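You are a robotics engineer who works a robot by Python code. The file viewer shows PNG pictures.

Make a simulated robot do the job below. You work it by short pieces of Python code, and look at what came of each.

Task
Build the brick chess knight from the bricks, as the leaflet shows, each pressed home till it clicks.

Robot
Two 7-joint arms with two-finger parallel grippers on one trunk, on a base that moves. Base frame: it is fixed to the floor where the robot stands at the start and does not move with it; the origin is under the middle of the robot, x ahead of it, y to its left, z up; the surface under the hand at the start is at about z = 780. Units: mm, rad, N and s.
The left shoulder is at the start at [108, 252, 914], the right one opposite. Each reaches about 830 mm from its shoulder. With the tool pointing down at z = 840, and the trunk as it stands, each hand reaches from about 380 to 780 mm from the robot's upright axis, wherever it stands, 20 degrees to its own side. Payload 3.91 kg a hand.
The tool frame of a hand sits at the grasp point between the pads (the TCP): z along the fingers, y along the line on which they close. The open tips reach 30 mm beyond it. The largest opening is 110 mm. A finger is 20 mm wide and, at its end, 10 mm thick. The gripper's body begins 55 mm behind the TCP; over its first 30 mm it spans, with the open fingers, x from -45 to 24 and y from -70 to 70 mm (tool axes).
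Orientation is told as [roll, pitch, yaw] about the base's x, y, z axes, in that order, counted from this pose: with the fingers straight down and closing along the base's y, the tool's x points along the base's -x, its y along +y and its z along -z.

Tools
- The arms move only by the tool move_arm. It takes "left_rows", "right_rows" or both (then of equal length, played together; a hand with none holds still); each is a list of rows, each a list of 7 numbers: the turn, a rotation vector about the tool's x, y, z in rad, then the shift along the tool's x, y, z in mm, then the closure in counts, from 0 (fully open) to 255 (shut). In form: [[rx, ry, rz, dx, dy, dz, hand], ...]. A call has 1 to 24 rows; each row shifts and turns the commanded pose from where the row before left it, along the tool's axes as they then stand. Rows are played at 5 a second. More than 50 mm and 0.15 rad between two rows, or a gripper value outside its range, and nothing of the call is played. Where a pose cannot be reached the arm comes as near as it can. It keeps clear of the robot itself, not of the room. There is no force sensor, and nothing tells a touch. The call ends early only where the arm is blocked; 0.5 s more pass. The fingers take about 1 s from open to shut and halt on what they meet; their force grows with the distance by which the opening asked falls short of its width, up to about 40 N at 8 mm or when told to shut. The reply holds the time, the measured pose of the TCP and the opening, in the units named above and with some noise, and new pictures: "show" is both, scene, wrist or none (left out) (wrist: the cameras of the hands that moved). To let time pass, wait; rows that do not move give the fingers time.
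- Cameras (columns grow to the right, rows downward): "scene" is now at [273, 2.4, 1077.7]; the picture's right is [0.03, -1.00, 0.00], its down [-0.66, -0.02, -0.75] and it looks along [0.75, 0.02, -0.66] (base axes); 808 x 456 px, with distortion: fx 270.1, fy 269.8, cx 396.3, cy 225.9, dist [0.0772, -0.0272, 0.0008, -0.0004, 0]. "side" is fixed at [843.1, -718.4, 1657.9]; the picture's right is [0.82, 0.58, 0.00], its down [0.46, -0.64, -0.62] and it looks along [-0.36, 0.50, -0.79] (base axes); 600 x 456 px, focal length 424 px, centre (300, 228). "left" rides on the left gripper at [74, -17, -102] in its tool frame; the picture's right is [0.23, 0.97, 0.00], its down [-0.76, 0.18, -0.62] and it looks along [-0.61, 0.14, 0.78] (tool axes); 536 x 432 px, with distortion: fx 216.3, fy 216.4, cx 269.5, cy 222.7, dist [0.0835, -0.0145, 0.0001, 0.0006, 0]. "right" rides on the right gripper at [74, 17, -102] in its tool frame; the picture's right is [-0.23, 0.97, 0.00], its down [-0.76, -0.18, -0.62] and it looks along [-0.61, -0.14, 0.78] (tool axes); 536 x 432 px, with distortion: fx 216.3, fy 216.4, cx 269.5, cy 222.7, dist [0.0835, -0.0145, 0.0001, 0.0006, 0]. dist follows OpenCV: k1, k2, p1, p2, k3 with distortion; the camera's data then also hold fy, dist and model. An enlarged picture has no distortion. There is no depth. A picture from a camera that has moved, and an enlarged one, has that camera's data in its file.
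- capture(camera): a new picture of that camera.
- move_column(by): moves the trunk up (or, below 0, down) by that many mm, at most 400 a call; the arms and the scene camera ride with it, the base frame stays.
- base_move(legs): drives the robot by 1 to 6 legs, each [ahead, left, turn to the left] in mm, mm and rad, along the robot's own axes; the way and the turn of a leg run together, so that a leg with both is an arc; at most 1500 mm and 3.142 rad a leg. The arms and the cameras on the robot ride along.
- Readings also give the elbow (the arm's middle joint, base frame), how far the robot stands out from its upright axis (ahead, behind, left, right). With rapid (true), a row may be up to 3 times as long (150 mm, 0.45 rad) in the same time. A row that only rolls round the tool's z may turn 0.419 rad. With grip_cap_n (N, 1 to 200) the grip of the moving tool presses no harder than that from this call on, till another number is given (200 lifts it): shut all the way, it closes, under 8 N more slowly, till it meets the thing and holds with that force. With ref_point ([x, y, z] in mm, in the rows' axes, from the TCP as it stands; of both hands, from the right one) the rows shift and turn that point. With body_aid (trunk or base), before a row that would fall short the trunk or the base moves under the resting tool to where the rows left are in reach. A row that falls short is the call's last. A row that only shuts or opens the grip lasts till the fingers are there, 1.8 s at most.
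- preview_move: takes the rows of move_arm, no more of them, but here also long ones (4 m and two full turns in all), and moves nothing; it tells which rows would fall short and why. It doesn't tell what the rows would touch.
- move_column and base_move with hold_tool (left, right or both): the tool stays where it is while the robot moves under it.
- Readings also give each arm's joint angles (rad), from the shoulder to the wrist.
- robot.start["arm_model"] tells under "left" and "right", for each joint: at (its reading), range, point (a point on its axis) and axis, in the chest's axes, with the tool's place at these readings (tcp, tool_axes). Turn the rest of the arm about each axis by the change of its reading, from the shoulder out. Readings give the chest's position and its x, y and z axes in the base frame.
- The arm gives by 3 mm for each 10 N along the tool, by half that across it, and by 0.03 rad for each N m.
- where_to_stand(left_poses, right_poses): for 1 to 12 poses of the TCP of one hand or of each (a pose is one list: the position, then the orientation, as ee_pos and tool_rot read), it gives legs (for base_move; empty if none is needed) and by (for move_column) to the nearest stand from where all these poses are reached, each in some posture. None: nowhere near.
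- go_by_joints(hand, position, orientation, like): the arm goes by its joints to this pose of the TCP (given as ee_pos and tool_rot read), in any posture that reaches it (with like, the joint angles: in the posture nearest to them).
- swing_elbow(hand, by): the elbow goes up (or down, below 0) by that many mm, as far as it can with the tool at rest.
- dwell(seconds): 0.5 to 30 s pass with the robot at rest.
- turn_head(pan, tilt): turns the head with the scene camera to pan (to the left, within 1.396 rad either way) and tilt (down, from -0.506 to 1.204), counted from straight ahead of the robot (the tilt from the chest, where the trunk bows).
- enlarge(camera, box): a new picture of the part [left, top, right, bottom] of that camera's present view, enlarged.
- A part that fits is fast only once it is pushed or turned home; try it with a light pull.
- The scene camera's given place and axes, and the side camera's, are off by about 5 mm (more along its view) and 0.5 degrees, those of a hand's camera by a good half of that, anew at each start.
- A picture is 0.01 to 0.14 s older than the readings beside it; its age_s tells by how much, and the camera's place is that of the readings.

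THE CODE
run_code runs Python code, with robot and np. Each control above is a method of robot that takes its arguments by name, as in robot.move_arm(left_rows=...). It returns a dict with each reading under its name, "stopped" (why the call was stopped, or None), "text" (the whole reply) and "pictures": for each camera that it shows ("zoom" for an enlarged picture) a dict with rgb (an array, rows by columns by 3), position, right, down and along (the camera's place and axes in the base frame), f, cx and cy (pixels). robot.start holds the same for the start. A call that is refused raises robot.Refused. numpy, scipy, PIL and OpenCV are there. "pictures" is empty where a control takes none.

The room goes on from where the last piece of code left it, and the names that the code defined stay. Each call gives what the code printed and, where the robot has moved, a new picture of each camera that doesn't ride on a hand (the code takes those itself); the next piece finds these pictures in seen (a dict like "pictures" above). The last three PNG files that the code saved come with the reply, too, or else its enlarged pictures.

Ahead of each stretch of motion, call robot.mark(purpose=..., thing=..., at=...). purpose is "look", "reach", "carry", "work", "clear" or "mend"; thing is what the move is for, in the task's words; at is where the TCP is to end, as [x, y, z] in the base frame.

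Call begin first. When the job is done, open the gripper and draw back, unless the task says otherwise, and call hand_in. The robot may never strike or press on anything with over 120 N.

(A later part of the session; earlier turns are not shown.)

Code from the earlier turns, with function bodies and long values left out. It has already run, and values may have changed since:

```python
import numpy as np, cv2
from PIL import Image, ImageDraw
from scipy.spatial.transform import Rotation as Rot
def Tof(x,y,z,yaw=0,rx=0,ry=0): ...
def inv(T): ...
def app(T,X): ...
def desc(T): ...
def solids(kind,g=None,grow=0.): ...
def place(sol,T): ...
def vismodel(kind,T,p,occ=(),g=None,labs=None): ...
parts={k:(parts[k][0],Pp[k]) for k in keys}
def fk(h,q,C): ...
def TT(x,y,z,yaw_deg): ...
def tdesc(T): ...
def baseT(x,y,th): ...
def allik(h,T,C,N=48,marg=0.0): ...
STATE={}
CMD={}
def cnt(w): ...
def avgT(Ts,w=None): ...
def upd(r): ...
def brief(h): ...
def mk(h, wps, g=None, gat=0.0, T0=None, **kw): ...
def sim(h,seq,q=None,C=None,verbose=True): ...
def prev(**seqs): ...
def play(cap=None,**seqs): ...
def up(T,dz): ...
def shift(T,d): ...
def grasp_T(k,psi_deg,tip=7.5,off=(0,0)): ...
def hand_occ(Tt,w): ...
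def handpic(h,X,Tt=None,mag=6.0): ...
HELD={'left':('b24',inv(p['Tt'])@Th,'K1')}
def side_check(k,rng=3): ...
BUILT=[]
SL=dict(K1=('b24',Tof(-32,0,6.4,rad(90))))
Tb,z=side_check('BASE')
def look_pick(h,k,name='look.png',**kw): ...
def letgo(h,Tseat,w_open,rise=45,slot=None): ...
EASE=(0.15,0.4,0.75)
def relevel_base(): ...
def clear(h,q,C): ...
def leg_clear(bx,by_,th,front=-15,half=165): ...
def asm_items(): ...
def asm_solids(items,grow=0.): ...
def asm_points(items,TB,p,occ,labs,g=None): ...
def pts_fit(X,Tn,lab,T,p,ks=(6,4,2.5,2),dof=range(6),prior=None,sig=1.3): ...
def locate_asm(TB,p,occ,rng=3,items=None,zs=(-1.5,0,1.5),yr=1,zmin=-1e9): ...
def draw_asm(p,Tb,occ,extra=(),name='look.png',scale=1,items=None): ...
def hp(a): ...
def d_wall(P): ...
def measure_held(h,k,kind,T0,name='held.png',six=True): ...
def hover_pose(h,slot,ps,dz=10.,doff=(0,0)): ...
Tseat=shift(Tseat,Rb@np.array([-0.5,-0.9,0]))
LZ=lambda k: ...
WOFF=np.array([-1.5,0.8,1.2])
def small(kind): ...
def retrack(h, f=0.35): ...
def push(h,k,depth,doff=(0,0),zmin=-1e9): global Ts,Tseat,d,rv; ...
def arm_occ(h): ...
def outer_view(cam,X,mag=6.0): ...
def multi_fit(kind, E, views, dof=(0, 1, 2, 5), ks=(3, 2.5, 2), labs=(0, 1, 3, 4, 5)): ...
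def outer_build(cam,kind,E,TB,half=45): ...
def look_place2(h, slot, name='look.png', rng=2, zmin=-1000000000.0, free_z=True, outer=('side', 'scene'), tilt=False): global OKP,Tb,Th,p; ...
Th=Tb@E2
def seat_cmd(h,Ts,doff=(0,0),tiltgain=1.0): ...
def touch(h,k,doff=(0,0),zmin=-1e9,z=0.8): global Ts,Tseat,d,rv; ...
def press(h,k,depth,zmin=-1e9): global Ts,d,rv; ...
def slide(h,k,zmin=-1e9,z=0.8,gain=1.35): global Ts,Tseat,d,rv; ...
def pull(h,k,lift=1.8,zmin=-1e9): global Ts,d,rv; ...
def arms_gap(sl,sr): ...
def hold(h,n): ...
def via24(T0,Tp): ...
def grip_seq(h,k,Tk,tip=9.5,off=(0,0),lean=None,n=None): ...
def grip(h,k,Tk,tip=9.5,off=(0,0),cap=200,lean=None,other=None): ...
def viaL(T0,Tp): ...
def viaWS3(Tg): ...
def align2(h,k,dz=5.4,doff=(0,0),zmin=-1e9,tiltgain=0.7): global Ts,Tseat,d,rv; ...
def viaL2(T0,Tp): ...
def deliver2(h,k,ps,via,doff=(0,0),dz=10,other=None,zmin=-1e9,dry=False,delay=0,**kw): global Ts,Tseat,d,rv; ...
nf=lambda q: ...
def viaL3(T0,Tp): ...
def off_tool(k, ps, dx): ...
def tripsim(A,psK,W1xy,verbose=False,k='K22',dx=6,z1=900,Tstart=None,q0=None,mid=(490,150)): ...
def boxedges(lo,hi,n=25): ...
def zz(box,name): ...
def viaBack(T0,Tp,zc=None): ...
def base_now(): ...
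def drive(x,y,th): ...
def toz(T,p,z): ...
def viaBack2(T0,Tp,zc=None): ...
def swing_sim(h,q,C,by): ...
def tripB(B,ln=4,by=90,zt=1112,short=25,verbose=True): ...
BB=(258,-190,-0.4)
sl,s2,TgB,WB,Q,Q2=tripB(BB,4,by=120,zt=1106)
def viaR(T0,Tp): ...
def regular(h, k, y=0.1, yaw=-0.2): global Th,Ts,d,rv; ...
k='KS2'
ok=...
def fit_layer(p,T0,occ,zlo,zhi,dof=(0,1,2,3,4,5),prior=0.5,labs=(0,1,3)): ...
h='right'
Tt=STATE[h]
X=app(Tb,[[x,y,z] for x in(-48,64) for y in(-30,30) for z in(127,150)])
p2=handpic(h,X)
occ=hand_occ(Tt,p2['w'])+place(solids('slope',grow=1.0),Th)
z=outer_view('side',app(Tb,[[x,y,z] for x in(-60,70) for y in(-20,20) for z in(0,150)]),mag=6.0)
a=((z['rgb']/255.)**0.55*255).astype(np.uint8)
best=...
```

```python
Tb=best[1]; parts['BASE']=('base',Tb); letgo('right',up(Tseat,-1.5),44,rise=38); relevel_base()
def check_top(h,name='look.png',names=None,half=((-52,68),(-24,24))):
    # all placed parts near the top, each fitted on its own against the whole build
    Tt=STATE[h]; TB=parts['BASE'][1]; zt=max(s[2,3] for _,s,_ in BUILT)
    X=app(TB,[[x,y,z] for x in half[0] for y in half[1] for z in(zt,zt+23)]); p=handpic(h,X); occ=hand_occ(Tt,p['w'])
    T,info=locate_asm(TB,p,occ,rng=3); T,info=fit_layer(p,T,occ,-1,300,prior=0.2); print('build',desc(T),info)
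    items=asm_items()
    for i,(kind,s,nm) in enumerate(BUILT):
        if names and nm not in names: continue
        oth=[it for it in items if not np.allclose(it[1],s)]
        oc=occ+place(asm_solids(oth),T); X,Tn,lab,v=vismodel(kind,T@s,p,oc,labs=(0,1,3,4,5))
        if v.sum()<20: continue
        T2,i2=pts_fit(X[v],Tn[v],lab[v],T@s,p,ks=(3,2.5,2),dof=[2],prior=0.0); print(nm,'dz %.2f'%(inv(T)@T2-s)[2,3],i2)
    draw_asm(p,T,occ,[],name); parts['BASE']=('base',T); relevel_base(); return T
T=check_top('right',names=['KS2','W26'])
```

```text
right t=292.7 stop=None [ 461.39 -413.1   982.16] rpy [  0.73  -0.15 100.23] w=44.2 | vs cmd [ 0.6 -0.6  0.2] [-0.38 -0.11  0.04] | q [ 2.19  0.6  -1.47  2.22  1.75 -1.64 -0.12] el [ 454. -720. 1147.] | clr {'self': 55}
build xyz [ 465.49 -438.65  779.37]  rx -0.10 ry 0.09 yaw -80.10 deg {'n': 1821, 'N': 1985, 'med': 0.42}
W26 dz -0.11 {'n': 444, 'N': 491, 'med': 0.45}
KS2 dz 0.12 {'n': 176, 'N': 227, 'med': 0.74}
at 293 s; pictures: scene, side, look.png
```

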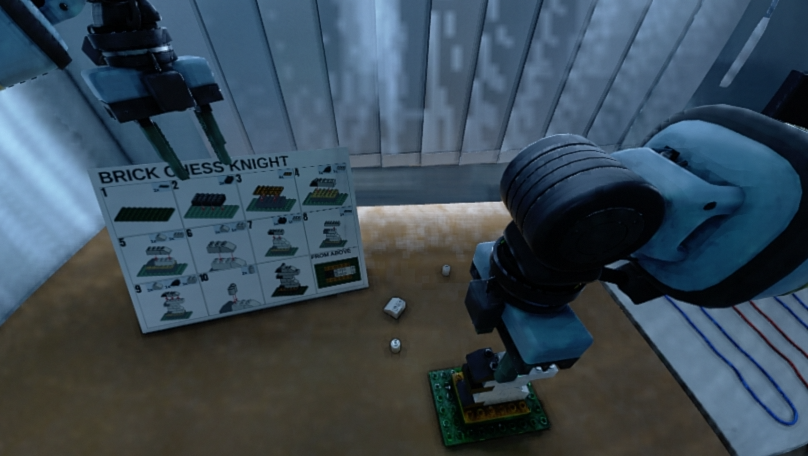

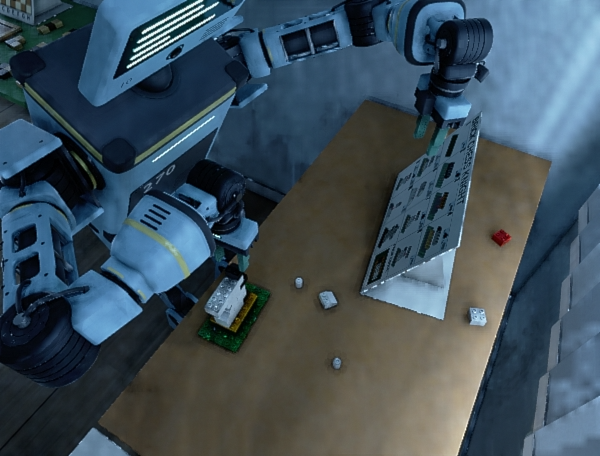

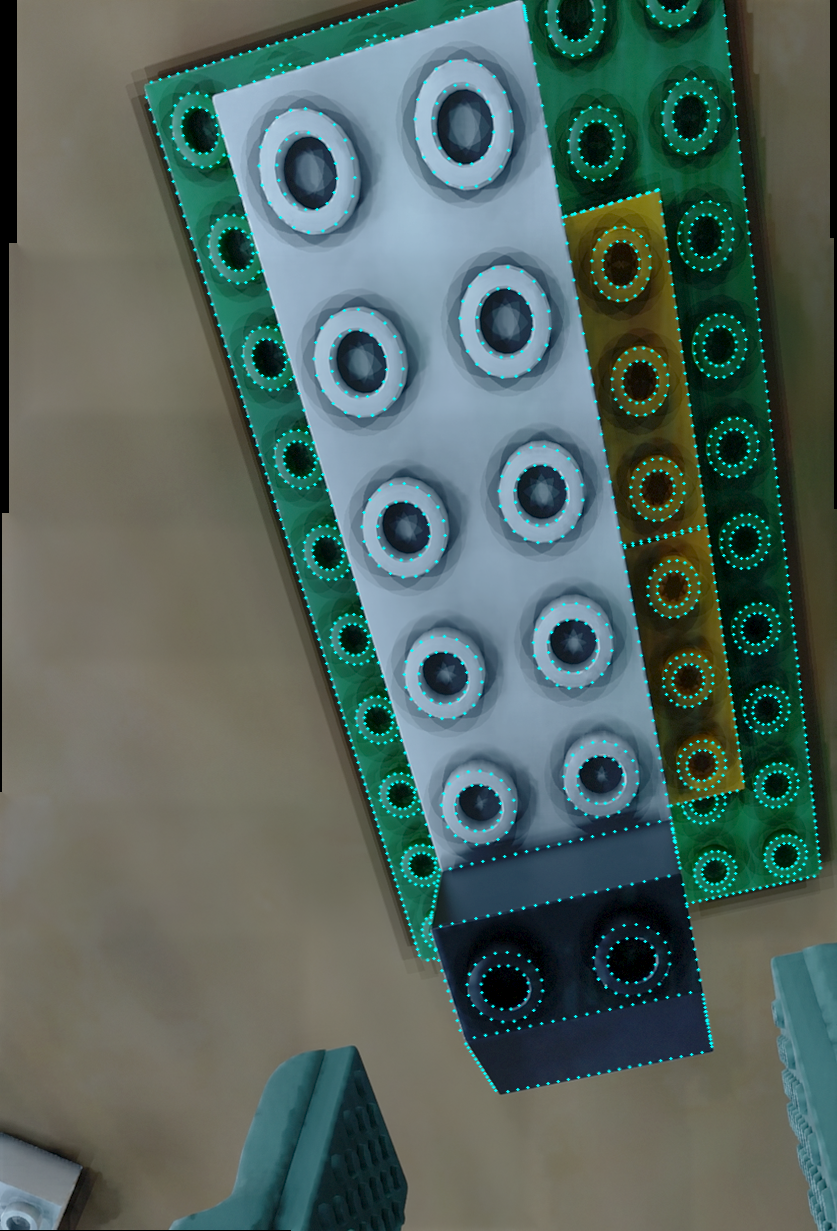

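```python
side_check('WS2'); side_check('W22b')
b=base_now(); BH=baseT(*b); DB=baseT(*BB)@inv(BH); CB=DB@STATE['C']; mn=999
for f in np.linspace(0,1,6):
    bb=np.array(b)*(1-f)+np.array(BB)*f; C=baseT(*bb)@inv(BH)@STATE['C']; cl=clear('left',STATE['leftq'],C); cr=clear('right',STATE['rightq'],C); mn=min(mn,*cl.values(),*cr.values())
    print(np.round(bb,2),{k:int(v) for k,v in cl.items()},np.round(fk('left',STATE['leftq'],C)[0][:3,3]),np.round(fk('right',STATE['rightq'],C)[0][:3,3]),int(leg_clear(*bb)))
offS=(-5.0,0); TgS=shift(grasp_T('WS2',237.3,tip=9.5,off=offS),WOFF)
T0=DB@CMD['right']; M=avgT([T0,TgS],[0.45,0.55]); M=TT(M[0,3]+10,M[1,3],915,165)
sr=mk('right',[M,up(TgS,26)],T0=T0,g=cnt(46),rad=40,ease=EASE); Qr=sim('right',sr+[(TgS,0)],C=CB); print(tdesc(T0))
```

```text
side WS2 xyz [ 619.68 -291.98  777.  ]  rx 0.00 ry 0.00 yaw 57.55 deg {'n': 237, 'N': 260, 'med': 0.26, 'g': {}, 's': 0.208} moved [-0.1  0.   0. ]
side W22b xyz [ 915.01 -136.74  777.  ]  rx 0.00 ry 0.00 yaw 29.61 deg {'n': 306, 'N': 329, 'med': 0.22, 'g': {}, 's': 0.221} moved [-0.  0.  0.]
[  95.5  -304.46   -0.  ] {'leaf': 122, 'wall': 268, 'table': 336, 'self': 248} [ 660.  -16. 1107.] [ 461. -412.  982.] 273
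[ 128.   -281.57   -0.08] {'leaf': 114, 'wall': 224, 'table': 308, 'self': 248} [ 714.  -39. 1107.] [ 484. -418.  982.] 228
[ 160.5  -258.68   -0.16] {'leaf': 111, 'wall': 172, 'table': 308, 'self': 248} [ 764.  -63. 1107.] [ 504. -423.  982.] 182
[ 193.   -235.78   -0.24] {'leaf': 111, 'wall': 124, 'table': 308, 'self': 248} [ 810.  -89. 1107.] [ 523. -427.  982.] 137
[ 225.5  -212.89   -0.32] {'leaf': 115, 'wall': 80, 'table': 308, 'self': 248} [ 852. -115. 1107.] [ 539. -430.  982.] 91
[ 258.  -190.    -0.4] {'leaf': 105, 'wall': 41, 'table': 308, 'self': 248} [ 890. -142. 1107.] [ 553. -431.  982.] 46
 sim right rows 26 err 0.0 jm 0.22 {'leaf': 58, 'wall': 344, 'table': 176, 'self': 55} q [ 1.93  0.12 -1.74  1.85  1.37 -1.43 -2.78] el [ 523. -586. 1055.]
[ 552.9  -431.05  982.34] rpy [ 0.35 -0.04 77.52]
at 293 s; pictures: 1358_zoom.png, 1360_zoom.png
```

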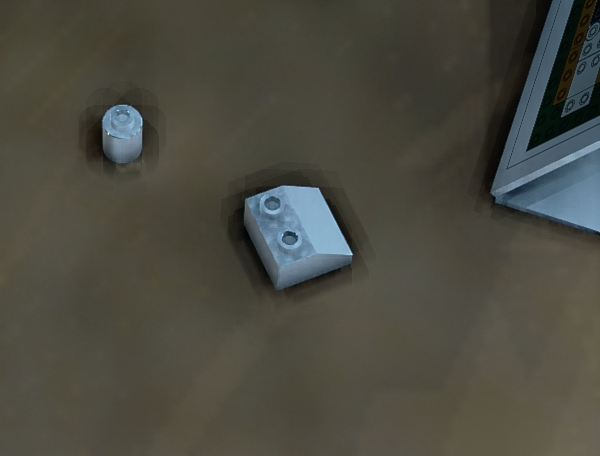

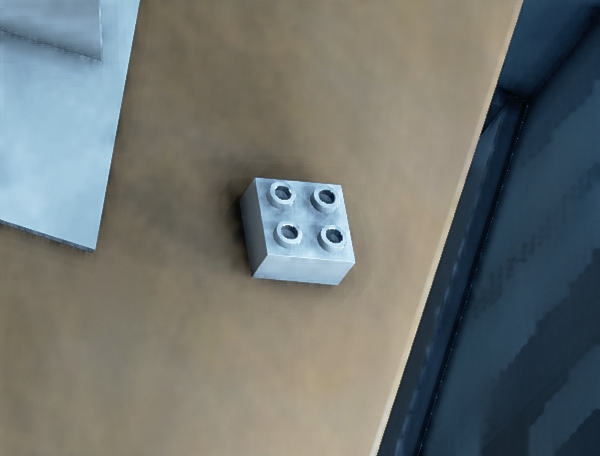

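```python
THING='white 2x2 brick'
robot.mark(purpose='reach',thing=THING,at=[float(v) for v in np.round(TgB[:3,3])])
r=drive(*BB)
def descent(q):
    s2=mk('left',[shift(TgB,[-8,-2,130]),up(TgB,26)],rad=40,ease=EASE); Q2=sim('left',s2+[(TgB,0)],q=q)
    return s2,Q2
for by in(60,75,85,95):
    q,dz=swing_sim('left',STATE['leftq'],STATE['C'],by); print(by,round(dz),np.round(q,2)); descent(q)
```

```text
base [258.2, -190.9, -0.397] [ 258.09 -189.83   -0.4 ] None t 294.7
left t=294.7 stop=None [ 890.63 -141.76 1106.55] rpy [   0.09   -4.1  -150.43] w=46.4 | vs cmd [0. 0. 0.] [0. 0. 0.] | q [ 2.44  0.73 -1.59  1.34 -1.28  1.85  1.57] el [ 730.  103. 1201.] | clr {'wall': 41}
right t=294.7 stop=None [ 553.2  -430.57  981.79] rpy [ 0.71 -0.13 77.56] w=44.2 | vs cmd [0. 0. 0.] [0. 0. 0.] | q [ 2.19  0.6  -1.47  2.22  1.75 -1.64 -0.12] el [ 429. -712. 1147.] | clr {'self': 56}
60 60 [ 2.72  0.67 -2.07  1.34 -1.01  1.64  1.47]
 sim left rows 11 err 0.0 jm 0.25 {'leaf': 17, 'wall': 16, 'table': 176, 'self': 239} q [ 2.25  0.67 -2.2   1.35 -1.22  1.11  1.45] el [ 745.   83. 1139.]
75 73 [ 2.78  0.65 -2.17  1.34 -0.95  1.59  1.44]
 sim left rows 11 err 0.0 jm 0.20 {'leaf': 18, 'wall': 16, 'table': 176, 'self': 235} q [ 2.3   0.64 -2.3   1.35 -1.15  1.06  1.42] el [ 745.   75. 1151.]
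85 83 [ 2.82  0.62 -2.25  1.34 -0.89  1.55  1.41]
 sim left rows 11 err 0.0 jm 0.16 {'leaf': 19, 'wall': 16, 'table': 176, 'self': 230} q [ 2.33  0.61 -2.37  1.35 -1.09  1.02  1.4 ] el [ 745.   68. 1160.]
95 93 [ 2.86  0.6  -2.33  1.34 -0.84  1.52  1.38]
 sim left rows 11 err 0.0 jm 0.12 {'leaf': 20, 'wall': 16, 'table': 176, 'self': 223} q [ 2.36  0.59 -2.44  1.35 -1.02  0.98  1.38] el [ 745.   61. 1169.]
at 295 s; pictures: scene, side
```

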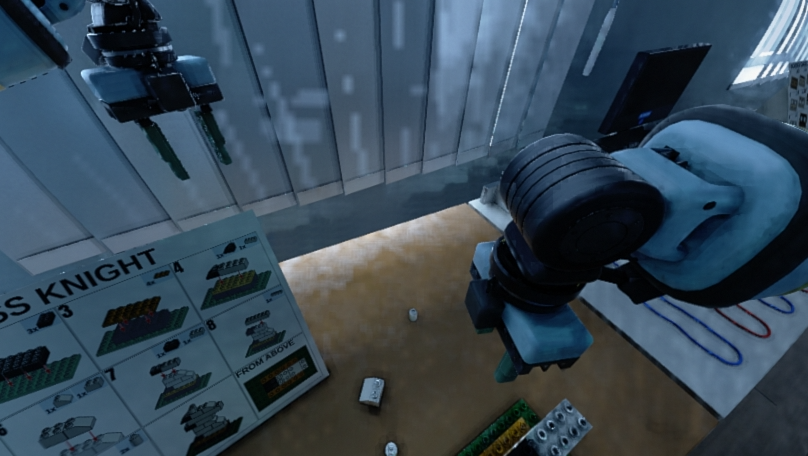

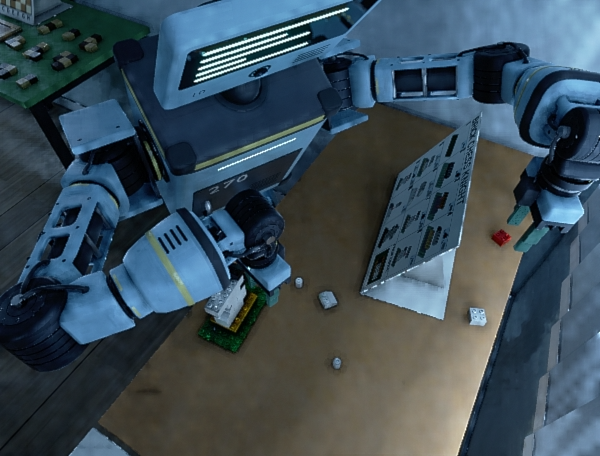

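```python
r=robot.swing_elbow(hand='left',by=88); upd(r); brief('left')
s2,Q2=descent(STATE['leftq'].copy()); print([int(clear('left',q,STATE['C'])['leaf']) for q in Q2],[int(clear('left',q,STATE['C'])['wall']) for q in Q2])
for q in allik('left',TgB,STATE['C'],72):
    if -2.5<q[2]<-1.7 and q[5]>0: print(np.round(q[2],2),int(clear('left',q,STATE['C'])['leaf']),end=' | ')
T0=CMD['right']; M=avgT([T0,TgS],[0.45,0.55]); M=TT(M[0,3]+8,M[1,3],915,165)
sr=mk('right',[M,up(TgS,26)],g=cnt(46),rad=40,ease=EASE,w=0.145); Qr=sim('right',sr+[(TgS,0)]); print(len(sr))
s2=mk('left',[shift(TgB,[-8,-2,130]),up(TgB,26)],rad=40,ease=EASE,v=24); print(len(s2)); arms_gap(s2,sr); prev(left=s2,right=sr)
```

```text
left t=296.3 stop=None [ 892.54 -141.77 1106.34] rpy [   0.07   -4.1  -150.44] w=46.4 | vs cmd [1.7 1.  0.1] [0.02 0.   0.01] | q [ 2.83  0.61 -2.28  1.34 -0.88  1.54  1.4 ] el [ 691.   88. 1291.] | clr {'wall': 40}
 sim left rows 11 err 0.0 jm 0.14 {'leaf': 20, 'wall': 16, 'table': 176, 'self': 229} q [ 2.35  0.61 -2.39  1.35 -1.07  1.01  1.4 ] el [ 745.   66. 1163.]
[124, 109, 84, 54, 38, 40, 43, 34, 30, 29, 20] [40, 39, 35, 31, 27, 23, 20, 17, 16, 16, 16]
-1.7 -24 | -1.82 -9 | -1.94 5 | -2.05 15 | -2.16 16 | -2.26 18 | -2.36 19 | -2.45 21 |  sim right rows 24 err 0.0 jm 0.22 {'leaf': 58, 'wall': 345, 'table': 176, 'self': 54} q [ 1.93  0.12 -1.74  1.85  1.37 -1.44 -2.78] el [ 524. -587. 1054.]
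23
15
 sim left rows 15 err 0.0 jm 0.14 {'leaf': 29, 'wall': 16, 'table': 202, 'self': 228} q [ 2.4   0.62 -2.39  1.38 -1.06  1.05  1.4 ] el [ 742.   72. 1178.]
 sim right rows 23 err 0.0 jm 0.23 {'leaf': 71, 'wall': 345, 'table': 202, 'self': 54} q [ 1.97  0.12 -1.7   1.88  1.42 -1.47 -2.77] el [ 525. -589. 1068.]
 arms gap 207
 preview: every row is in reach
at 296 s; pictures: scene, side
```

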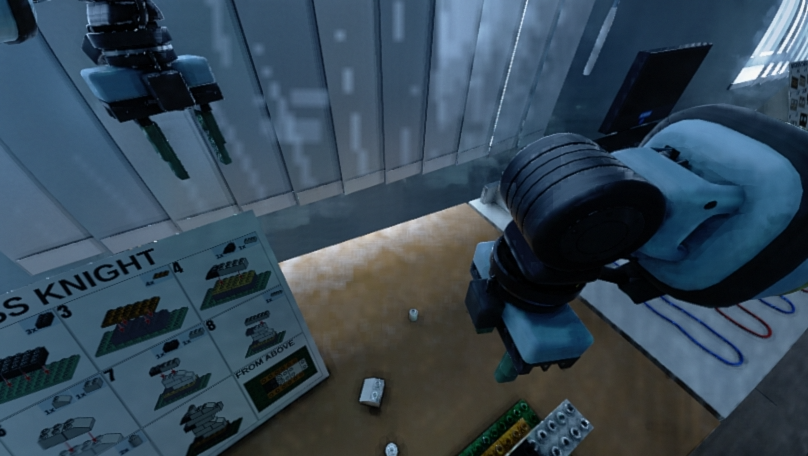

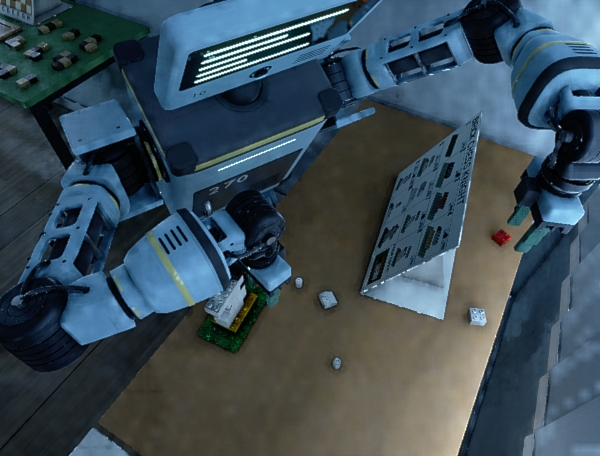

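```python
retrack('left',0.6)
s2=mk('left',[shift(TgB,[-8,-2,130]),up(TgB,26)],rad=40,ease=EASE,v=24,n=len(sr))
r=play(left=s2,right=sr)
TkL,pL=look_pick('left','W22b',name='lookL.png'); print(pL['ok'])
TkR,pR=look_pick('right','WS2',name='lookR.png'); print(pR['ok'])
sl=grip_seq('left','W22b',TkL,tip=9.5,lean=(29.6,4),n=4); Q=sim('left',sl); print([int(clear('left',q,STATE['C'])['leaf']) for q in Q])
```

```text
left t=301.4 stop=None [ 915.88 -134.92  843.15] rpy [   0.09   -4.16 -150.41] w=46.4 | vs cmd [0.5 0.2 0.4] [-0.09 -0.16  0.01] | q [ 2.27  0.7  -2.14  1.38 -1.24  1.18  1.46] el [ 745.   92. 1146.] | clr {'leaf': 28, 'wall': 15}
right t=301.4 stop=None [ 617.01 -296.71  844.5 ] rpy [  -0.12   -0.15 -122.52] w=46.4 | vs cmd [-0.3  1.9 -0.8] [ 0.12 -0.15 -0.18] | q [ 1.96  0.13 -1.69  1.87  1.42 -1.48 -2.78] el [ 525. -589. 1067.] | clr {'leaf': 70}
W22b xyz [ 913.26 -136.57  777.66]  rx 0.00 ry 0.00 yaw 29.78 deg {'n': 309, 'N': 328, 'med': 0.35, 's': 0.2} | moved [-1.8  0.2  0.7]
True
WS2 xyz [ 619.43 -292.46  779.12]  rx 0.00 ry 0.00 yaw 57.45 deg {'n': 208, 'N': 251, 'med': 0.48, 's': 0.18} | moved [-0.3 -0.5  2.1]
True
 sim left rows 5 err 0.0 jm 0.41 {'leaf': 16, 'wall': 16, 'table': 175, 'self': 248} q [ 2.22  0.69 -2.15  1.36 -1.26  1.13  1.47] el [ 746.   87. 1134.]
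[25, 21, 17, 16, 16]
at 301 s; pictures: scene, side, lookL.png, lookR.png
```

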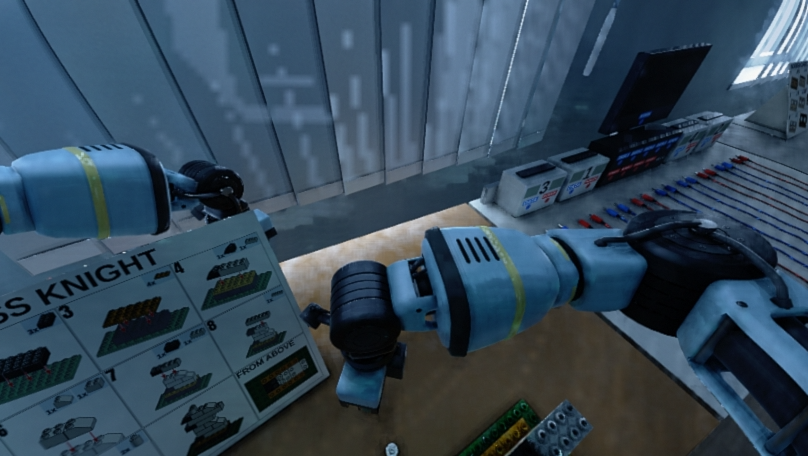

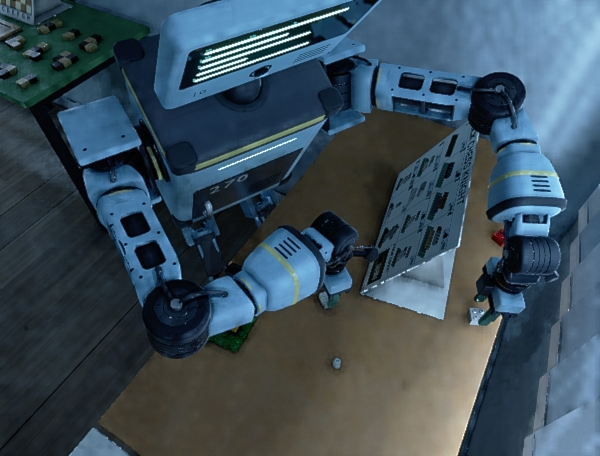

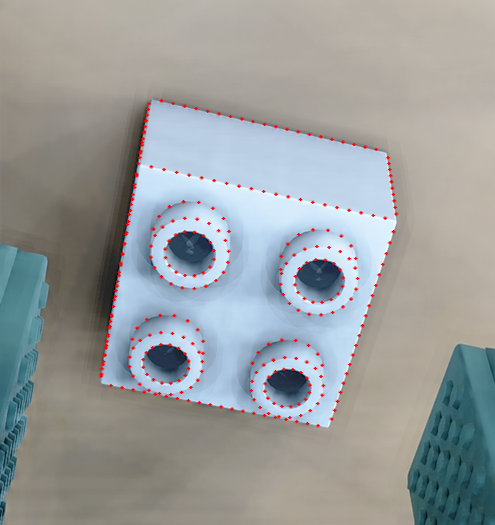

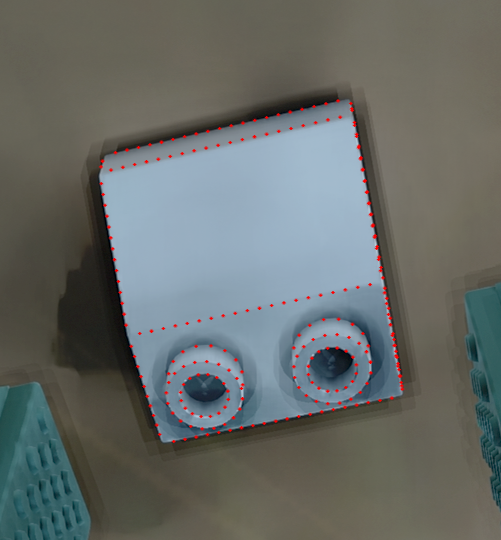

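```python
TkR2=toz(TkR,pR,778.5); TkL2=toz(TkL,pL,778.0)
sl=grip_seq('left','W22b',TkL2,tip=9.8,lean=(29.6,4),n=4); sr=grip_seq('right','WS2',TkR2,tip=9.3,off=(-3.8,0),n=4)
robot.mark(purpose='reach',thing='white 2x2 brick and white slope brick',at=[float(v) for v in np.round(sl[-1][0][:3,3])])
r=play(left=sl,right=sr)
parts['W22b']=('b22',TkL2); parts['WS2']=('slope',TkR2)
print(measure_held('left','W22b','b22',TkL2,name='heldL.png',six=False),app(inv(HELD['left'][1]),[0,0,30]))
print(measure_held('right','WS2','slope',TkR2,name='heldR.png',six=False),app(inv(HELD['right'][1]),[0,0,30]))
```

```text
left t=303.2 stop=None [ 915.53 -134.91  817.58] rpy [  -0.23   -3.76 -150.35] w=30.3 | vs cmd [0.9 0.  0.3] [0.14 0.08 0.15] | q [ 2.22  0.69 -2.15  1.35 -1.27  1.14  1.46] el [ 743.   89. 1134.] | clr {'leaf': 17, 'wall': 15}
right t=303.2 stop=None [ 617.49 -295.6   817.46] rpy [  -0.14   -0.14 -122.56] w=30.1 | vs cmd [-0.  2.  0.] [ 0.26 -0.29 -0.18] | q [ 1.92  0.12 -1.73  1.85  1.37 -1.44 -2.79] el [ 522. -588. 1052.] | clr {'leaf': 56}
held {'n': 239, 'N': 264, 'med': 0.49, 's': 0.178} in tool xyz [  0.04   0.12 -39.49]  rx -0.24 ry -3.76 yaw -179.95 deg
True [[0.66 0.09 9.47]]
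held {'n': 155, 'N': 195, 'med': 0.34, 's': 0.157} in tool xyz [ -4.19   0.13 -38.51]  rx -0.14 ry -0.14 yaw 179.95 deg
True [[-4.17  0.11  8.52]]
at 303 s; pictures: scene, side, heldL.png, heldR.png
```

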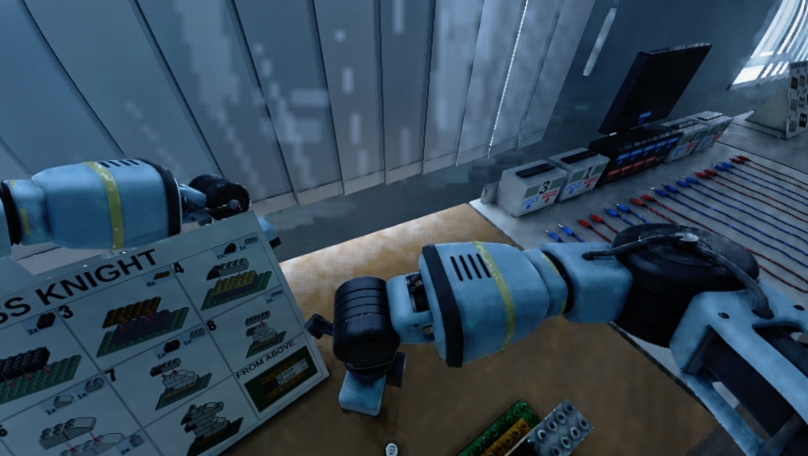

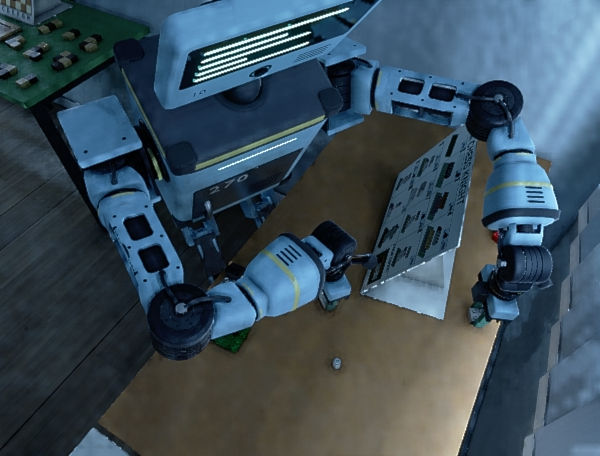

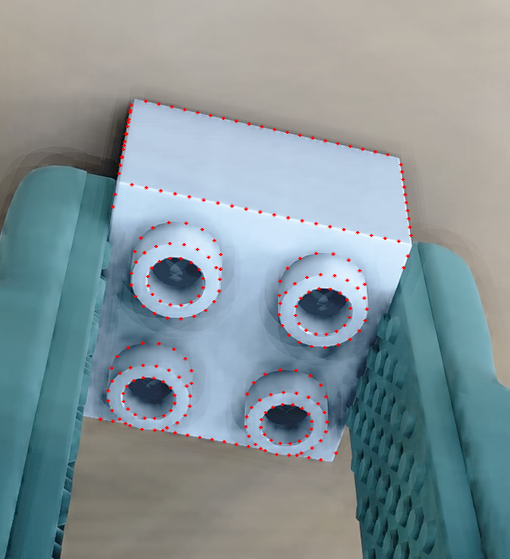

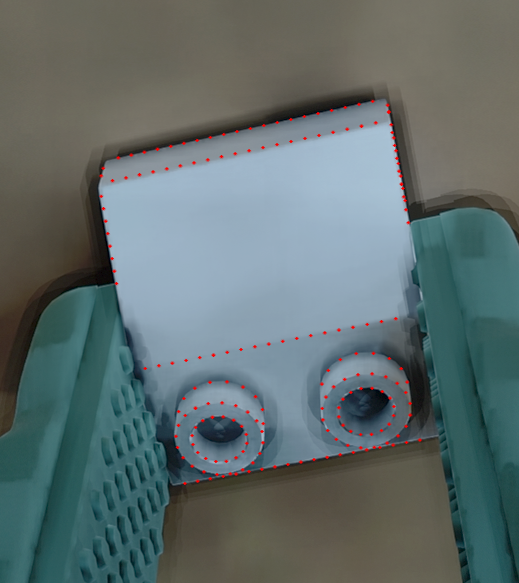

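```python
HOME=(96,-307,0.0); b=base_now()
T0=CMD['left']; W=shift(T0,[-26,-7,0]); W[2,3]=1116
sl=mk('left',[shift(T0,[0,0,60]),shift(T0,[-9,-2,150]),W],rad=40,ease=EASE,v=28); Ql=sim('left',sl); print([int(clear('left',q,STATE['C'])['leaf']) for q in Ql])
T0=CMD['right']; W2=TT(612,-520,995,150)
sr=mk('right',[TT(*shift(T0,[0,-4,60])[:3,3],232),TT(618,-385,965,195),W2],rad=40,ease=EASE); Qr=sim('right',sr); t=prev(left=sl,right=sr); print(len(sl),len(sr))
mn=999
for f in np.linspace(0,1,5):
    bb=np.array(b)*(1-f)+np.array(HOME)*f; C=baseT(*bb)@inv(baseT(*b))@STATE['C']; cl=clear('left',Ql[-1],C); cr=clear('right',Qr[-1],C); mn=min(mn,*cl.values(),*cr.values())
    print(np.round(bb,2),{k:int(v) for k,v in cl.items()},{k:int(v) for k,v in cr.items()},np.round(fk('right',Qr[-1],C)[0][:3,3]))
if mn>30 and 'every row' in t:
    THING='white 2x2 brick'
    robot.mark(purpose='carry',thing=THING,at=[float(v) for v in np.round(hover_pose('left',SL['W22b'][1],99,dz=0)[:3,3])])
    r=play(left=sl,right=sr)
    if not r['stopped'] and STATE['left'][2,3]>1110: r=drive(*HOME)
```

```text
sim left rows 15 err 0.0 jm 0.26 {'leaf': 17, 'wall': 17, 'table': 180, 'self': 237} q [ 2.7   0.68 -2.01  1.34 -1.04  1.68  1.5 ] el [ 706.  100. 1262.]
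[17, 21, 30, 36, 44, 41, 38, 39, 49, 65, 85, 107, 125, 134, 138]
 sim right rows 16 err 0.0 jm 0.24 {'leaf': 61, 'wall': 336, 'table': 182, 'self': 96} q [ 2.19  0.72 -1.48  1.99  1.72 -1.69 -1.74] el [ 395. -736. 1144.]
 preview: every row is in reach
15 16
[ 259.89 -191.11   -0.4 ] {'leaf': 138, 'wall': 43, 'table': 328, 'self': 237} {'leaf': 299, 'wall': 366, 'table': 297, 'self': 130} [ 612. -520.  995.]
[ 218.92 -220.08   -0.3 ] {'leaf': 124, 'wall': 94, 'table': 328, 'self': 237} {'leaf': 295, 'wall': 371, 'table': 297, 'self': 130} [ 602. -512.  995.]
[ 177.95 -249.06   -0.2 ] {'leaf': 121, 'wall': 151, 'table': 328, 'self': 237} {'leaf': 285, 'wall': 380, 'table': 297, 'self': 130} [ 588. -502.  995.]
[ 136.97 -278.03   -0.1 ] {'leaf': 122, 'wall': 215, 'table': 328, 'self': 237} {'leaf': 275, 'wall': 394, 'table': 297, 'self': 130} [ 570. -489.  995.]
[  96. -307.    0.] {'leaf': 131, 'wall': 278, 'table': 373, 'self': 237} {'leaf': 268, 'wall': 413, 'table': 297, 'self': 130} [ 548. -474.  995.]
left t=306.8 stop=None [ 889.54 -142.46 1116.34] rpy [  -0.21   -3.79 -150.35] w=30.3 | vs cmd [ 0.6  0.5 -0.4] [0.12 0.05 0.15] | q [ 2.7   0.68 -2.    1.33 -1.04  1.68  1.49] el [ 706.   99. 1262.] | clr {'wall': 43}
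right t=306.8 stop=None [ 612.82 -520.99  995.47] rpy [ -0.05  -0.27 150.17] w=30.1 | vs cmd [ 1.2  0.4 -0.5] [ 0.05 -0.27 -0.17] | q [ 2.21  0.72 -1.5   1.98  1.73 -1.68 -1.75] el [ 392. -735. 1150.] | clr {}
base [92.7, -308.2, -0.004] [  95.1  -304.72   -0.  ] None t 309.1
left t=309.1 stop=None [ 657.56  -18.09 1116.6 ] rpy [  -0.22   -3.74 -127.57] w=30.3 | vs cmd [0. 0. 0.] [0. 0. 0.] | q [ 2.7   0.68 -2.    1.33 -1.04  1.68  1.49] el [ 393.  134. 1261.] | clr {}
right t=309.1 stop=None [ 548.28 -473.3   995.1 ] rpy [ -0.2   -0.16 172.95] w=30.1 | vs cmd [0. 0. 0.] [0. 0. 0.] | q [ 2.21  0.72 -1.5   1.98  1.73 -1.67 -1.75] el [ 429. -759. 1149.] | clr {}
at 309 s; pictures: scene, side
```

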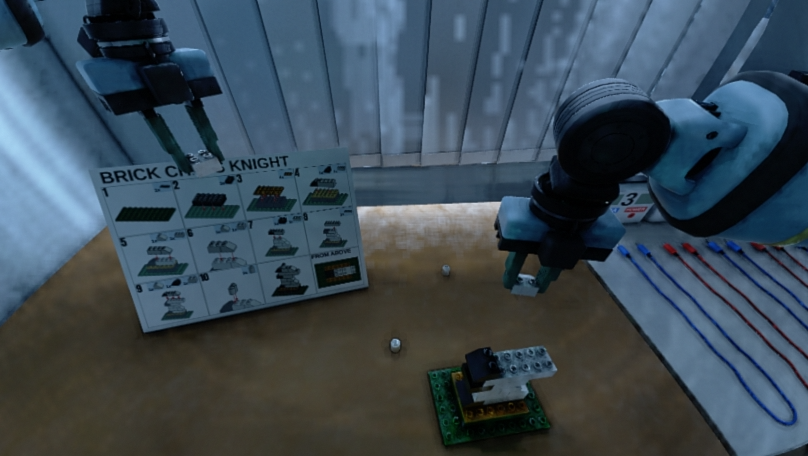

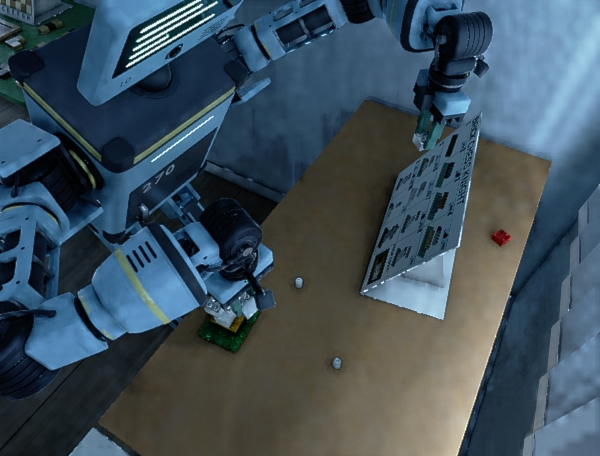

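```python
def viaTop(T0,Tp):
    M2=avgT([T0,Tp],[0.65,0.35]); M2[:3,3]=[590,-140,1090]
    M=avgT([T0,Tp],[0.2,0.8]); M[:3,3]=[510,-320,1010]
    B=up(Tp,34); B[:3,3]+=parts['BASE'][1][:3,0]*3
    return [M2,M,B]
PARK=TT(555,-670,992,103)
sr=mk('right',[PARK],ease=EASE,v=25)
sl=deliver2('left','W22b',99,viaTop,doff=(1.4,0),dry=True); g_=arms_gap(sl,sr); t=prev(left=sl,right=sr)
Q=sim('left',sl,verbose=False); print([int(clear('left',q,STATE['C'])['self']) for q in Q])
```

```text
sim left rows 23 err 0.0 jm 0.19 {'leaf': 128, 'wall': 279, 'table': 314, 'self': 45} q [ 2.36 -0.21 -1.73  1.51 -1.26  1.44  0.27] el [ 471. -153. 1196.]
[(655, -22, 1116), (649, -34, 1113), (637, -56, 1108), (621, -85, 1102), (604, -115, 1095), (589, -145, 1086), (582, -159, 1081), (575, -173, 1075), (569, -188, 1069), (562, -204, 1062), (555, -219, 1055), (548, -235, 1048), (541, -250, 1041), (534, -266, 1034), (527, -281, 1027), (521, -296, 1022), (515, -310, 1017), (505, -338, 1009), (491, -378, 1001), (477, -418, 994), (468, -445, 979), (467, -446, 962), (467, -445, 956)]
 sim left rows 23 err 0.0 jm 0.19 {'leaf': 128, 'wall': 279, 'table': 314, 'self': 45} q [ 2.36 -0.21 -1.73  1.51 -1.26  1.44  0.27] el [ 471. -153. 1196.]
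 sim right rows 13 err 0.0 jm 0.29 {'leaf': 270, 'wall': 413, 'table': 296, 'self': 133} q [ 2.24  1.19 -1.55  1.93  1.69 -1.71 -1.05] el [ 312. -855. 1135.]
 arms gap 84
 preview: every row is in reach
[233, 225, 209, 189, 167, 147, 139, 131, 122, 115, 108, 102, 97, 93, 90, 87, 84, 78, 69, 55, 45, 49, 50]
at 309 s; pictures: scene, side
```

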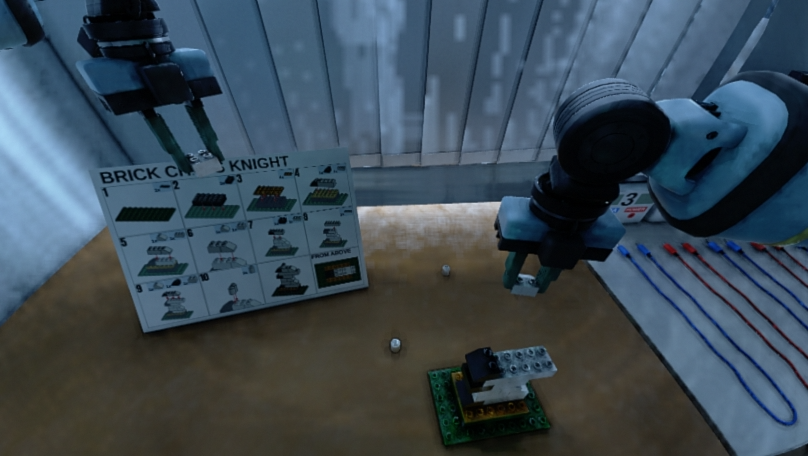

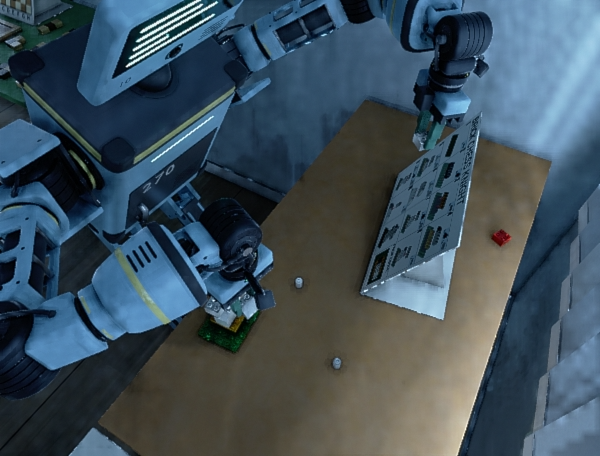

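```python
ok=deliver2('left','W22b',99,viaTop,doff=(1.4,0),other={'right':sr}); print(ok)
```

```text
sim left rows 23 err 0.0 jm 0.19 {'leaf': 128, 'wall': 279, 'table': 314, 'self': 45} q [ 2.36 -0.21 -1.73  1.51 -1.26  1.44  0.27] el [ 471. -153. 1196.]
left t=314.5 stop=None [ 466.59 -444.52  955.17] rpy [-0.26 -3.59 99.92] w=30.3 | vs cmd [-0.8 -0.1  0.9] [ 0.02  0.18 -0.06] | q [ 2.27 -0.2  -1.64  1.52 -1.36  1.53  0.3 ] el [ 478. -148. 1171.] | clr {'self': 68}
right t=314.5 stop=None [ 556.32 -669.79  992.42] rpy [  0.2    0.15 103.07] w=30.1 | vs cmd [ 0.1 -1.3 -0.4] [-0.2   0.15 -0.07] | q [ 2.24  1.18 -1.55  1.92  1.69 -1.72 -1.05] el [ 314. -856. 1134.] | clr {}
build xyz [ 465.34 -438.21  778.72]  rx -0.01 ry 0.04 yaw -79.97 deg {'n': 572, 'N': 657, 'med': 0.39, 's': 0.148} | part pts [217, 107, 135] slip [0.26 0.08 0.53]
ERR in plate frame [4.08 0.24 9.67] rot deg [ 0.04 -0.22 -0.12]
left t=315.2 stop=None [ 466.71 -440.01  951.32] rpy [-0.26 -3.61 99.89] w=30.3 | vs cmd [-1.7 -1.2  0.4] [0.05 0.25 0.11] | q [ 2.26 -0.19 -1.65  1.54 -1.37  1.53  0.31] el [ 481. -145. 1170.] | clr {'self': 70}
build xyz [ 465.89 -437.76  778.81]  rx 0.02 ry 0.04 yaw -79.99 deg {'n': 574, 'N': 656, 'med': 0.42, 's': 0.149} | part pts [219] slip [0.   0.05 0.  ]
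ERR in plate frame [-0.01  0.65  5.73] rot deg [ 0.01 -0.2  -0.28]
True
at 315 s; pictures: scene, side, look.png
```

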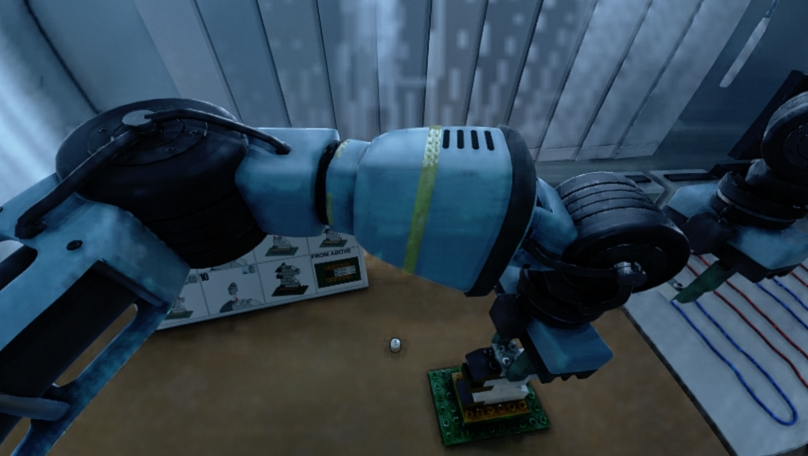

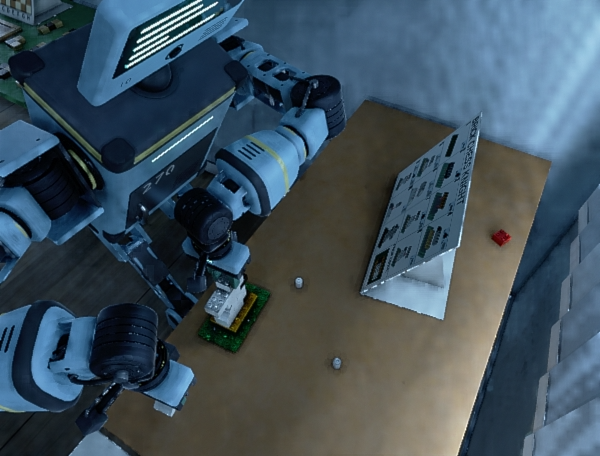

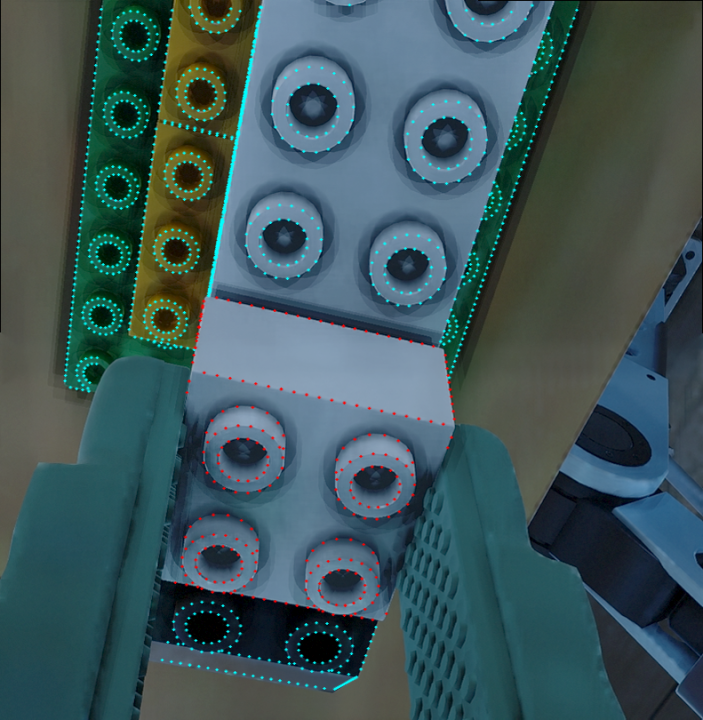

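```python
h='left'; k='W22b'
ok=touch(h,k,doff=(0.1,0)); print('touch',ok)
if ok:
    ok=press(h,k,7); print('press',ok,'deflection',STATE[h][2,3]-CMD[h][2,3])
```

```text
left t=316.1 stop=None [ 464.83 -441.85  949.36] rpy [ -0.44  -4.02 100.48] w=30.3 | vs cmd [-0.5  0.3 -2.7] [ 0.21 -0.09 -0.2 ] | q [ 2.26 -0.2  -1.66  1.53 -1.37  1.53  0.32] el [ 477. -148. 1168.] | clr {'self': 69}
build xyz [ 465.5  -438.5   778.31]  rx -0.08 ry 0.09 yaw -80.01 deg {'n': 594, 'N': 646, 'med': 0.29, 's': 0.155} | part pts [203] slip [0.04 0.02 0.  ]
ERR in plate frame [ 0.47 -1.13  4.29] rot deg [0.28 0.17 0.29]
touch False
at 316 s; pictures: scene, side, look.png
```

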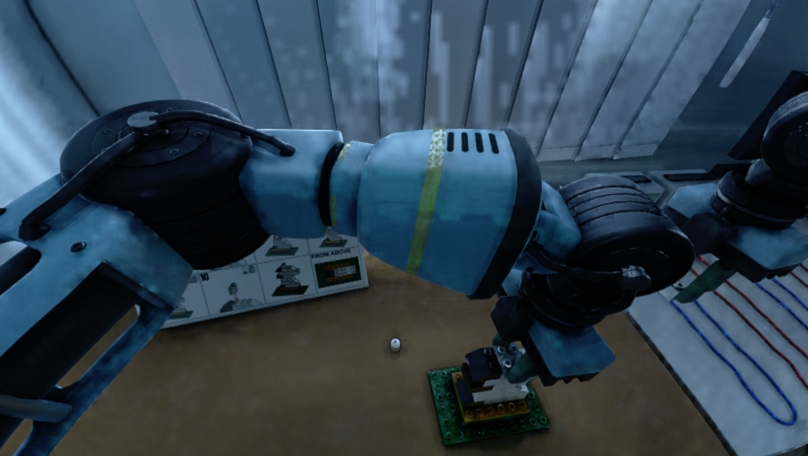

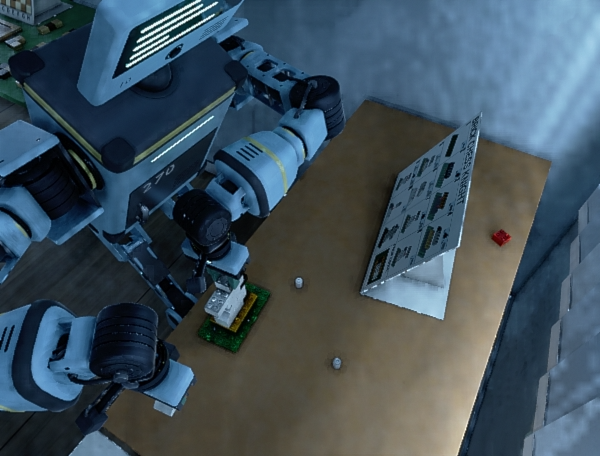

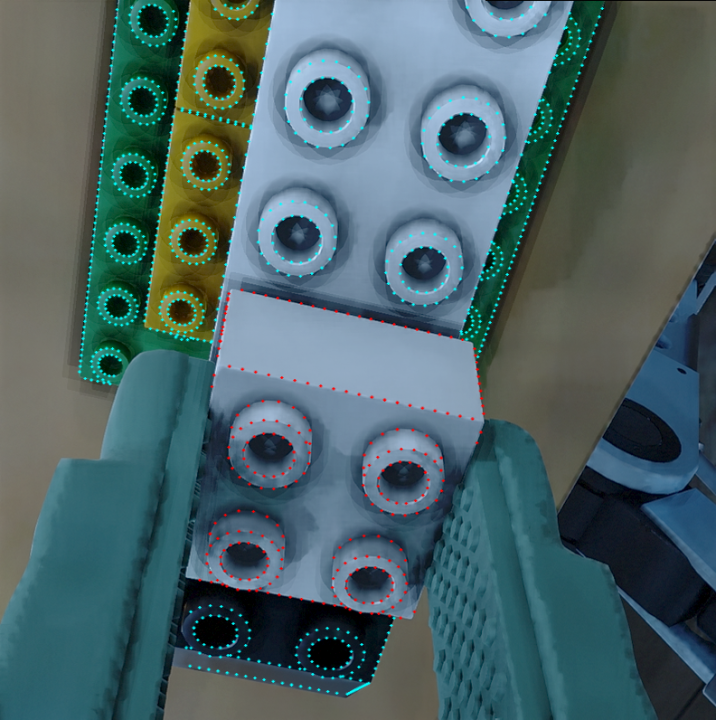

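```python
ok=slide(h,k,gain=1.1); print('slide',ok)
if ok:
    ok=press(h,k,7); print('press',ok,'deflection',STATE[h][2,3]-CMD[h][2,3])
```

```text
left t=317.2 stop=None [ 465.71 -441.43  947.84] rpy [ -0.28  -4.13 100.41] w=30.3 | vs cmd [-0.2  0.6 -1.2] [ 0.06 -0.2  -0.12] | q [ 2.26 -0.2  -1.66  1.53 -1.37  1.53  0.31] el [ 482. -150. 1167.] | clr {'self': 70}
build xyz [ 465.39 -438.48  777.9 ]  rx -0.00 ry 0.11 yaw -79.91 deg {'n': 560, 'N': 651, 'med': 0.41, 's': 0.143} | part pts [203] slip [-0.08  0.02 -0.  ]
ERR in plate frame [0.05 0.01 3.19] rot deg [0.05 0.26 0.21]
slide True
left t=318.0 stop=None [ 465.21 -442.1   945.17] rpy [ -0.21  -3.85 100.38] w=30.3 | vs cmd [ 0.1  1.2 -6.3] [-0.01  0.08 -0.09] | q [ 2.25 -0.2  -1.66  1.53 -1.37  1.52  0.31] el [ 480. -147. 1164.] | clr {'self': 72}
build xyz [ 464.83 -439.61  778.15]  rx -0.06 ry -0.02 yaw -79.93 deg {'n': 550, 'N': 594, 'med': 0.29, 's': 0.159} | part pts [208] slip [ 0.1   0.01 -0.  ]
ERR in plate frame [ 0.19 -0.01  0.25] rot deg [0.04 0.11 0.23]
press True deflection 6.301703922395632
at 318 s; pictures: scene, side, look.png
```

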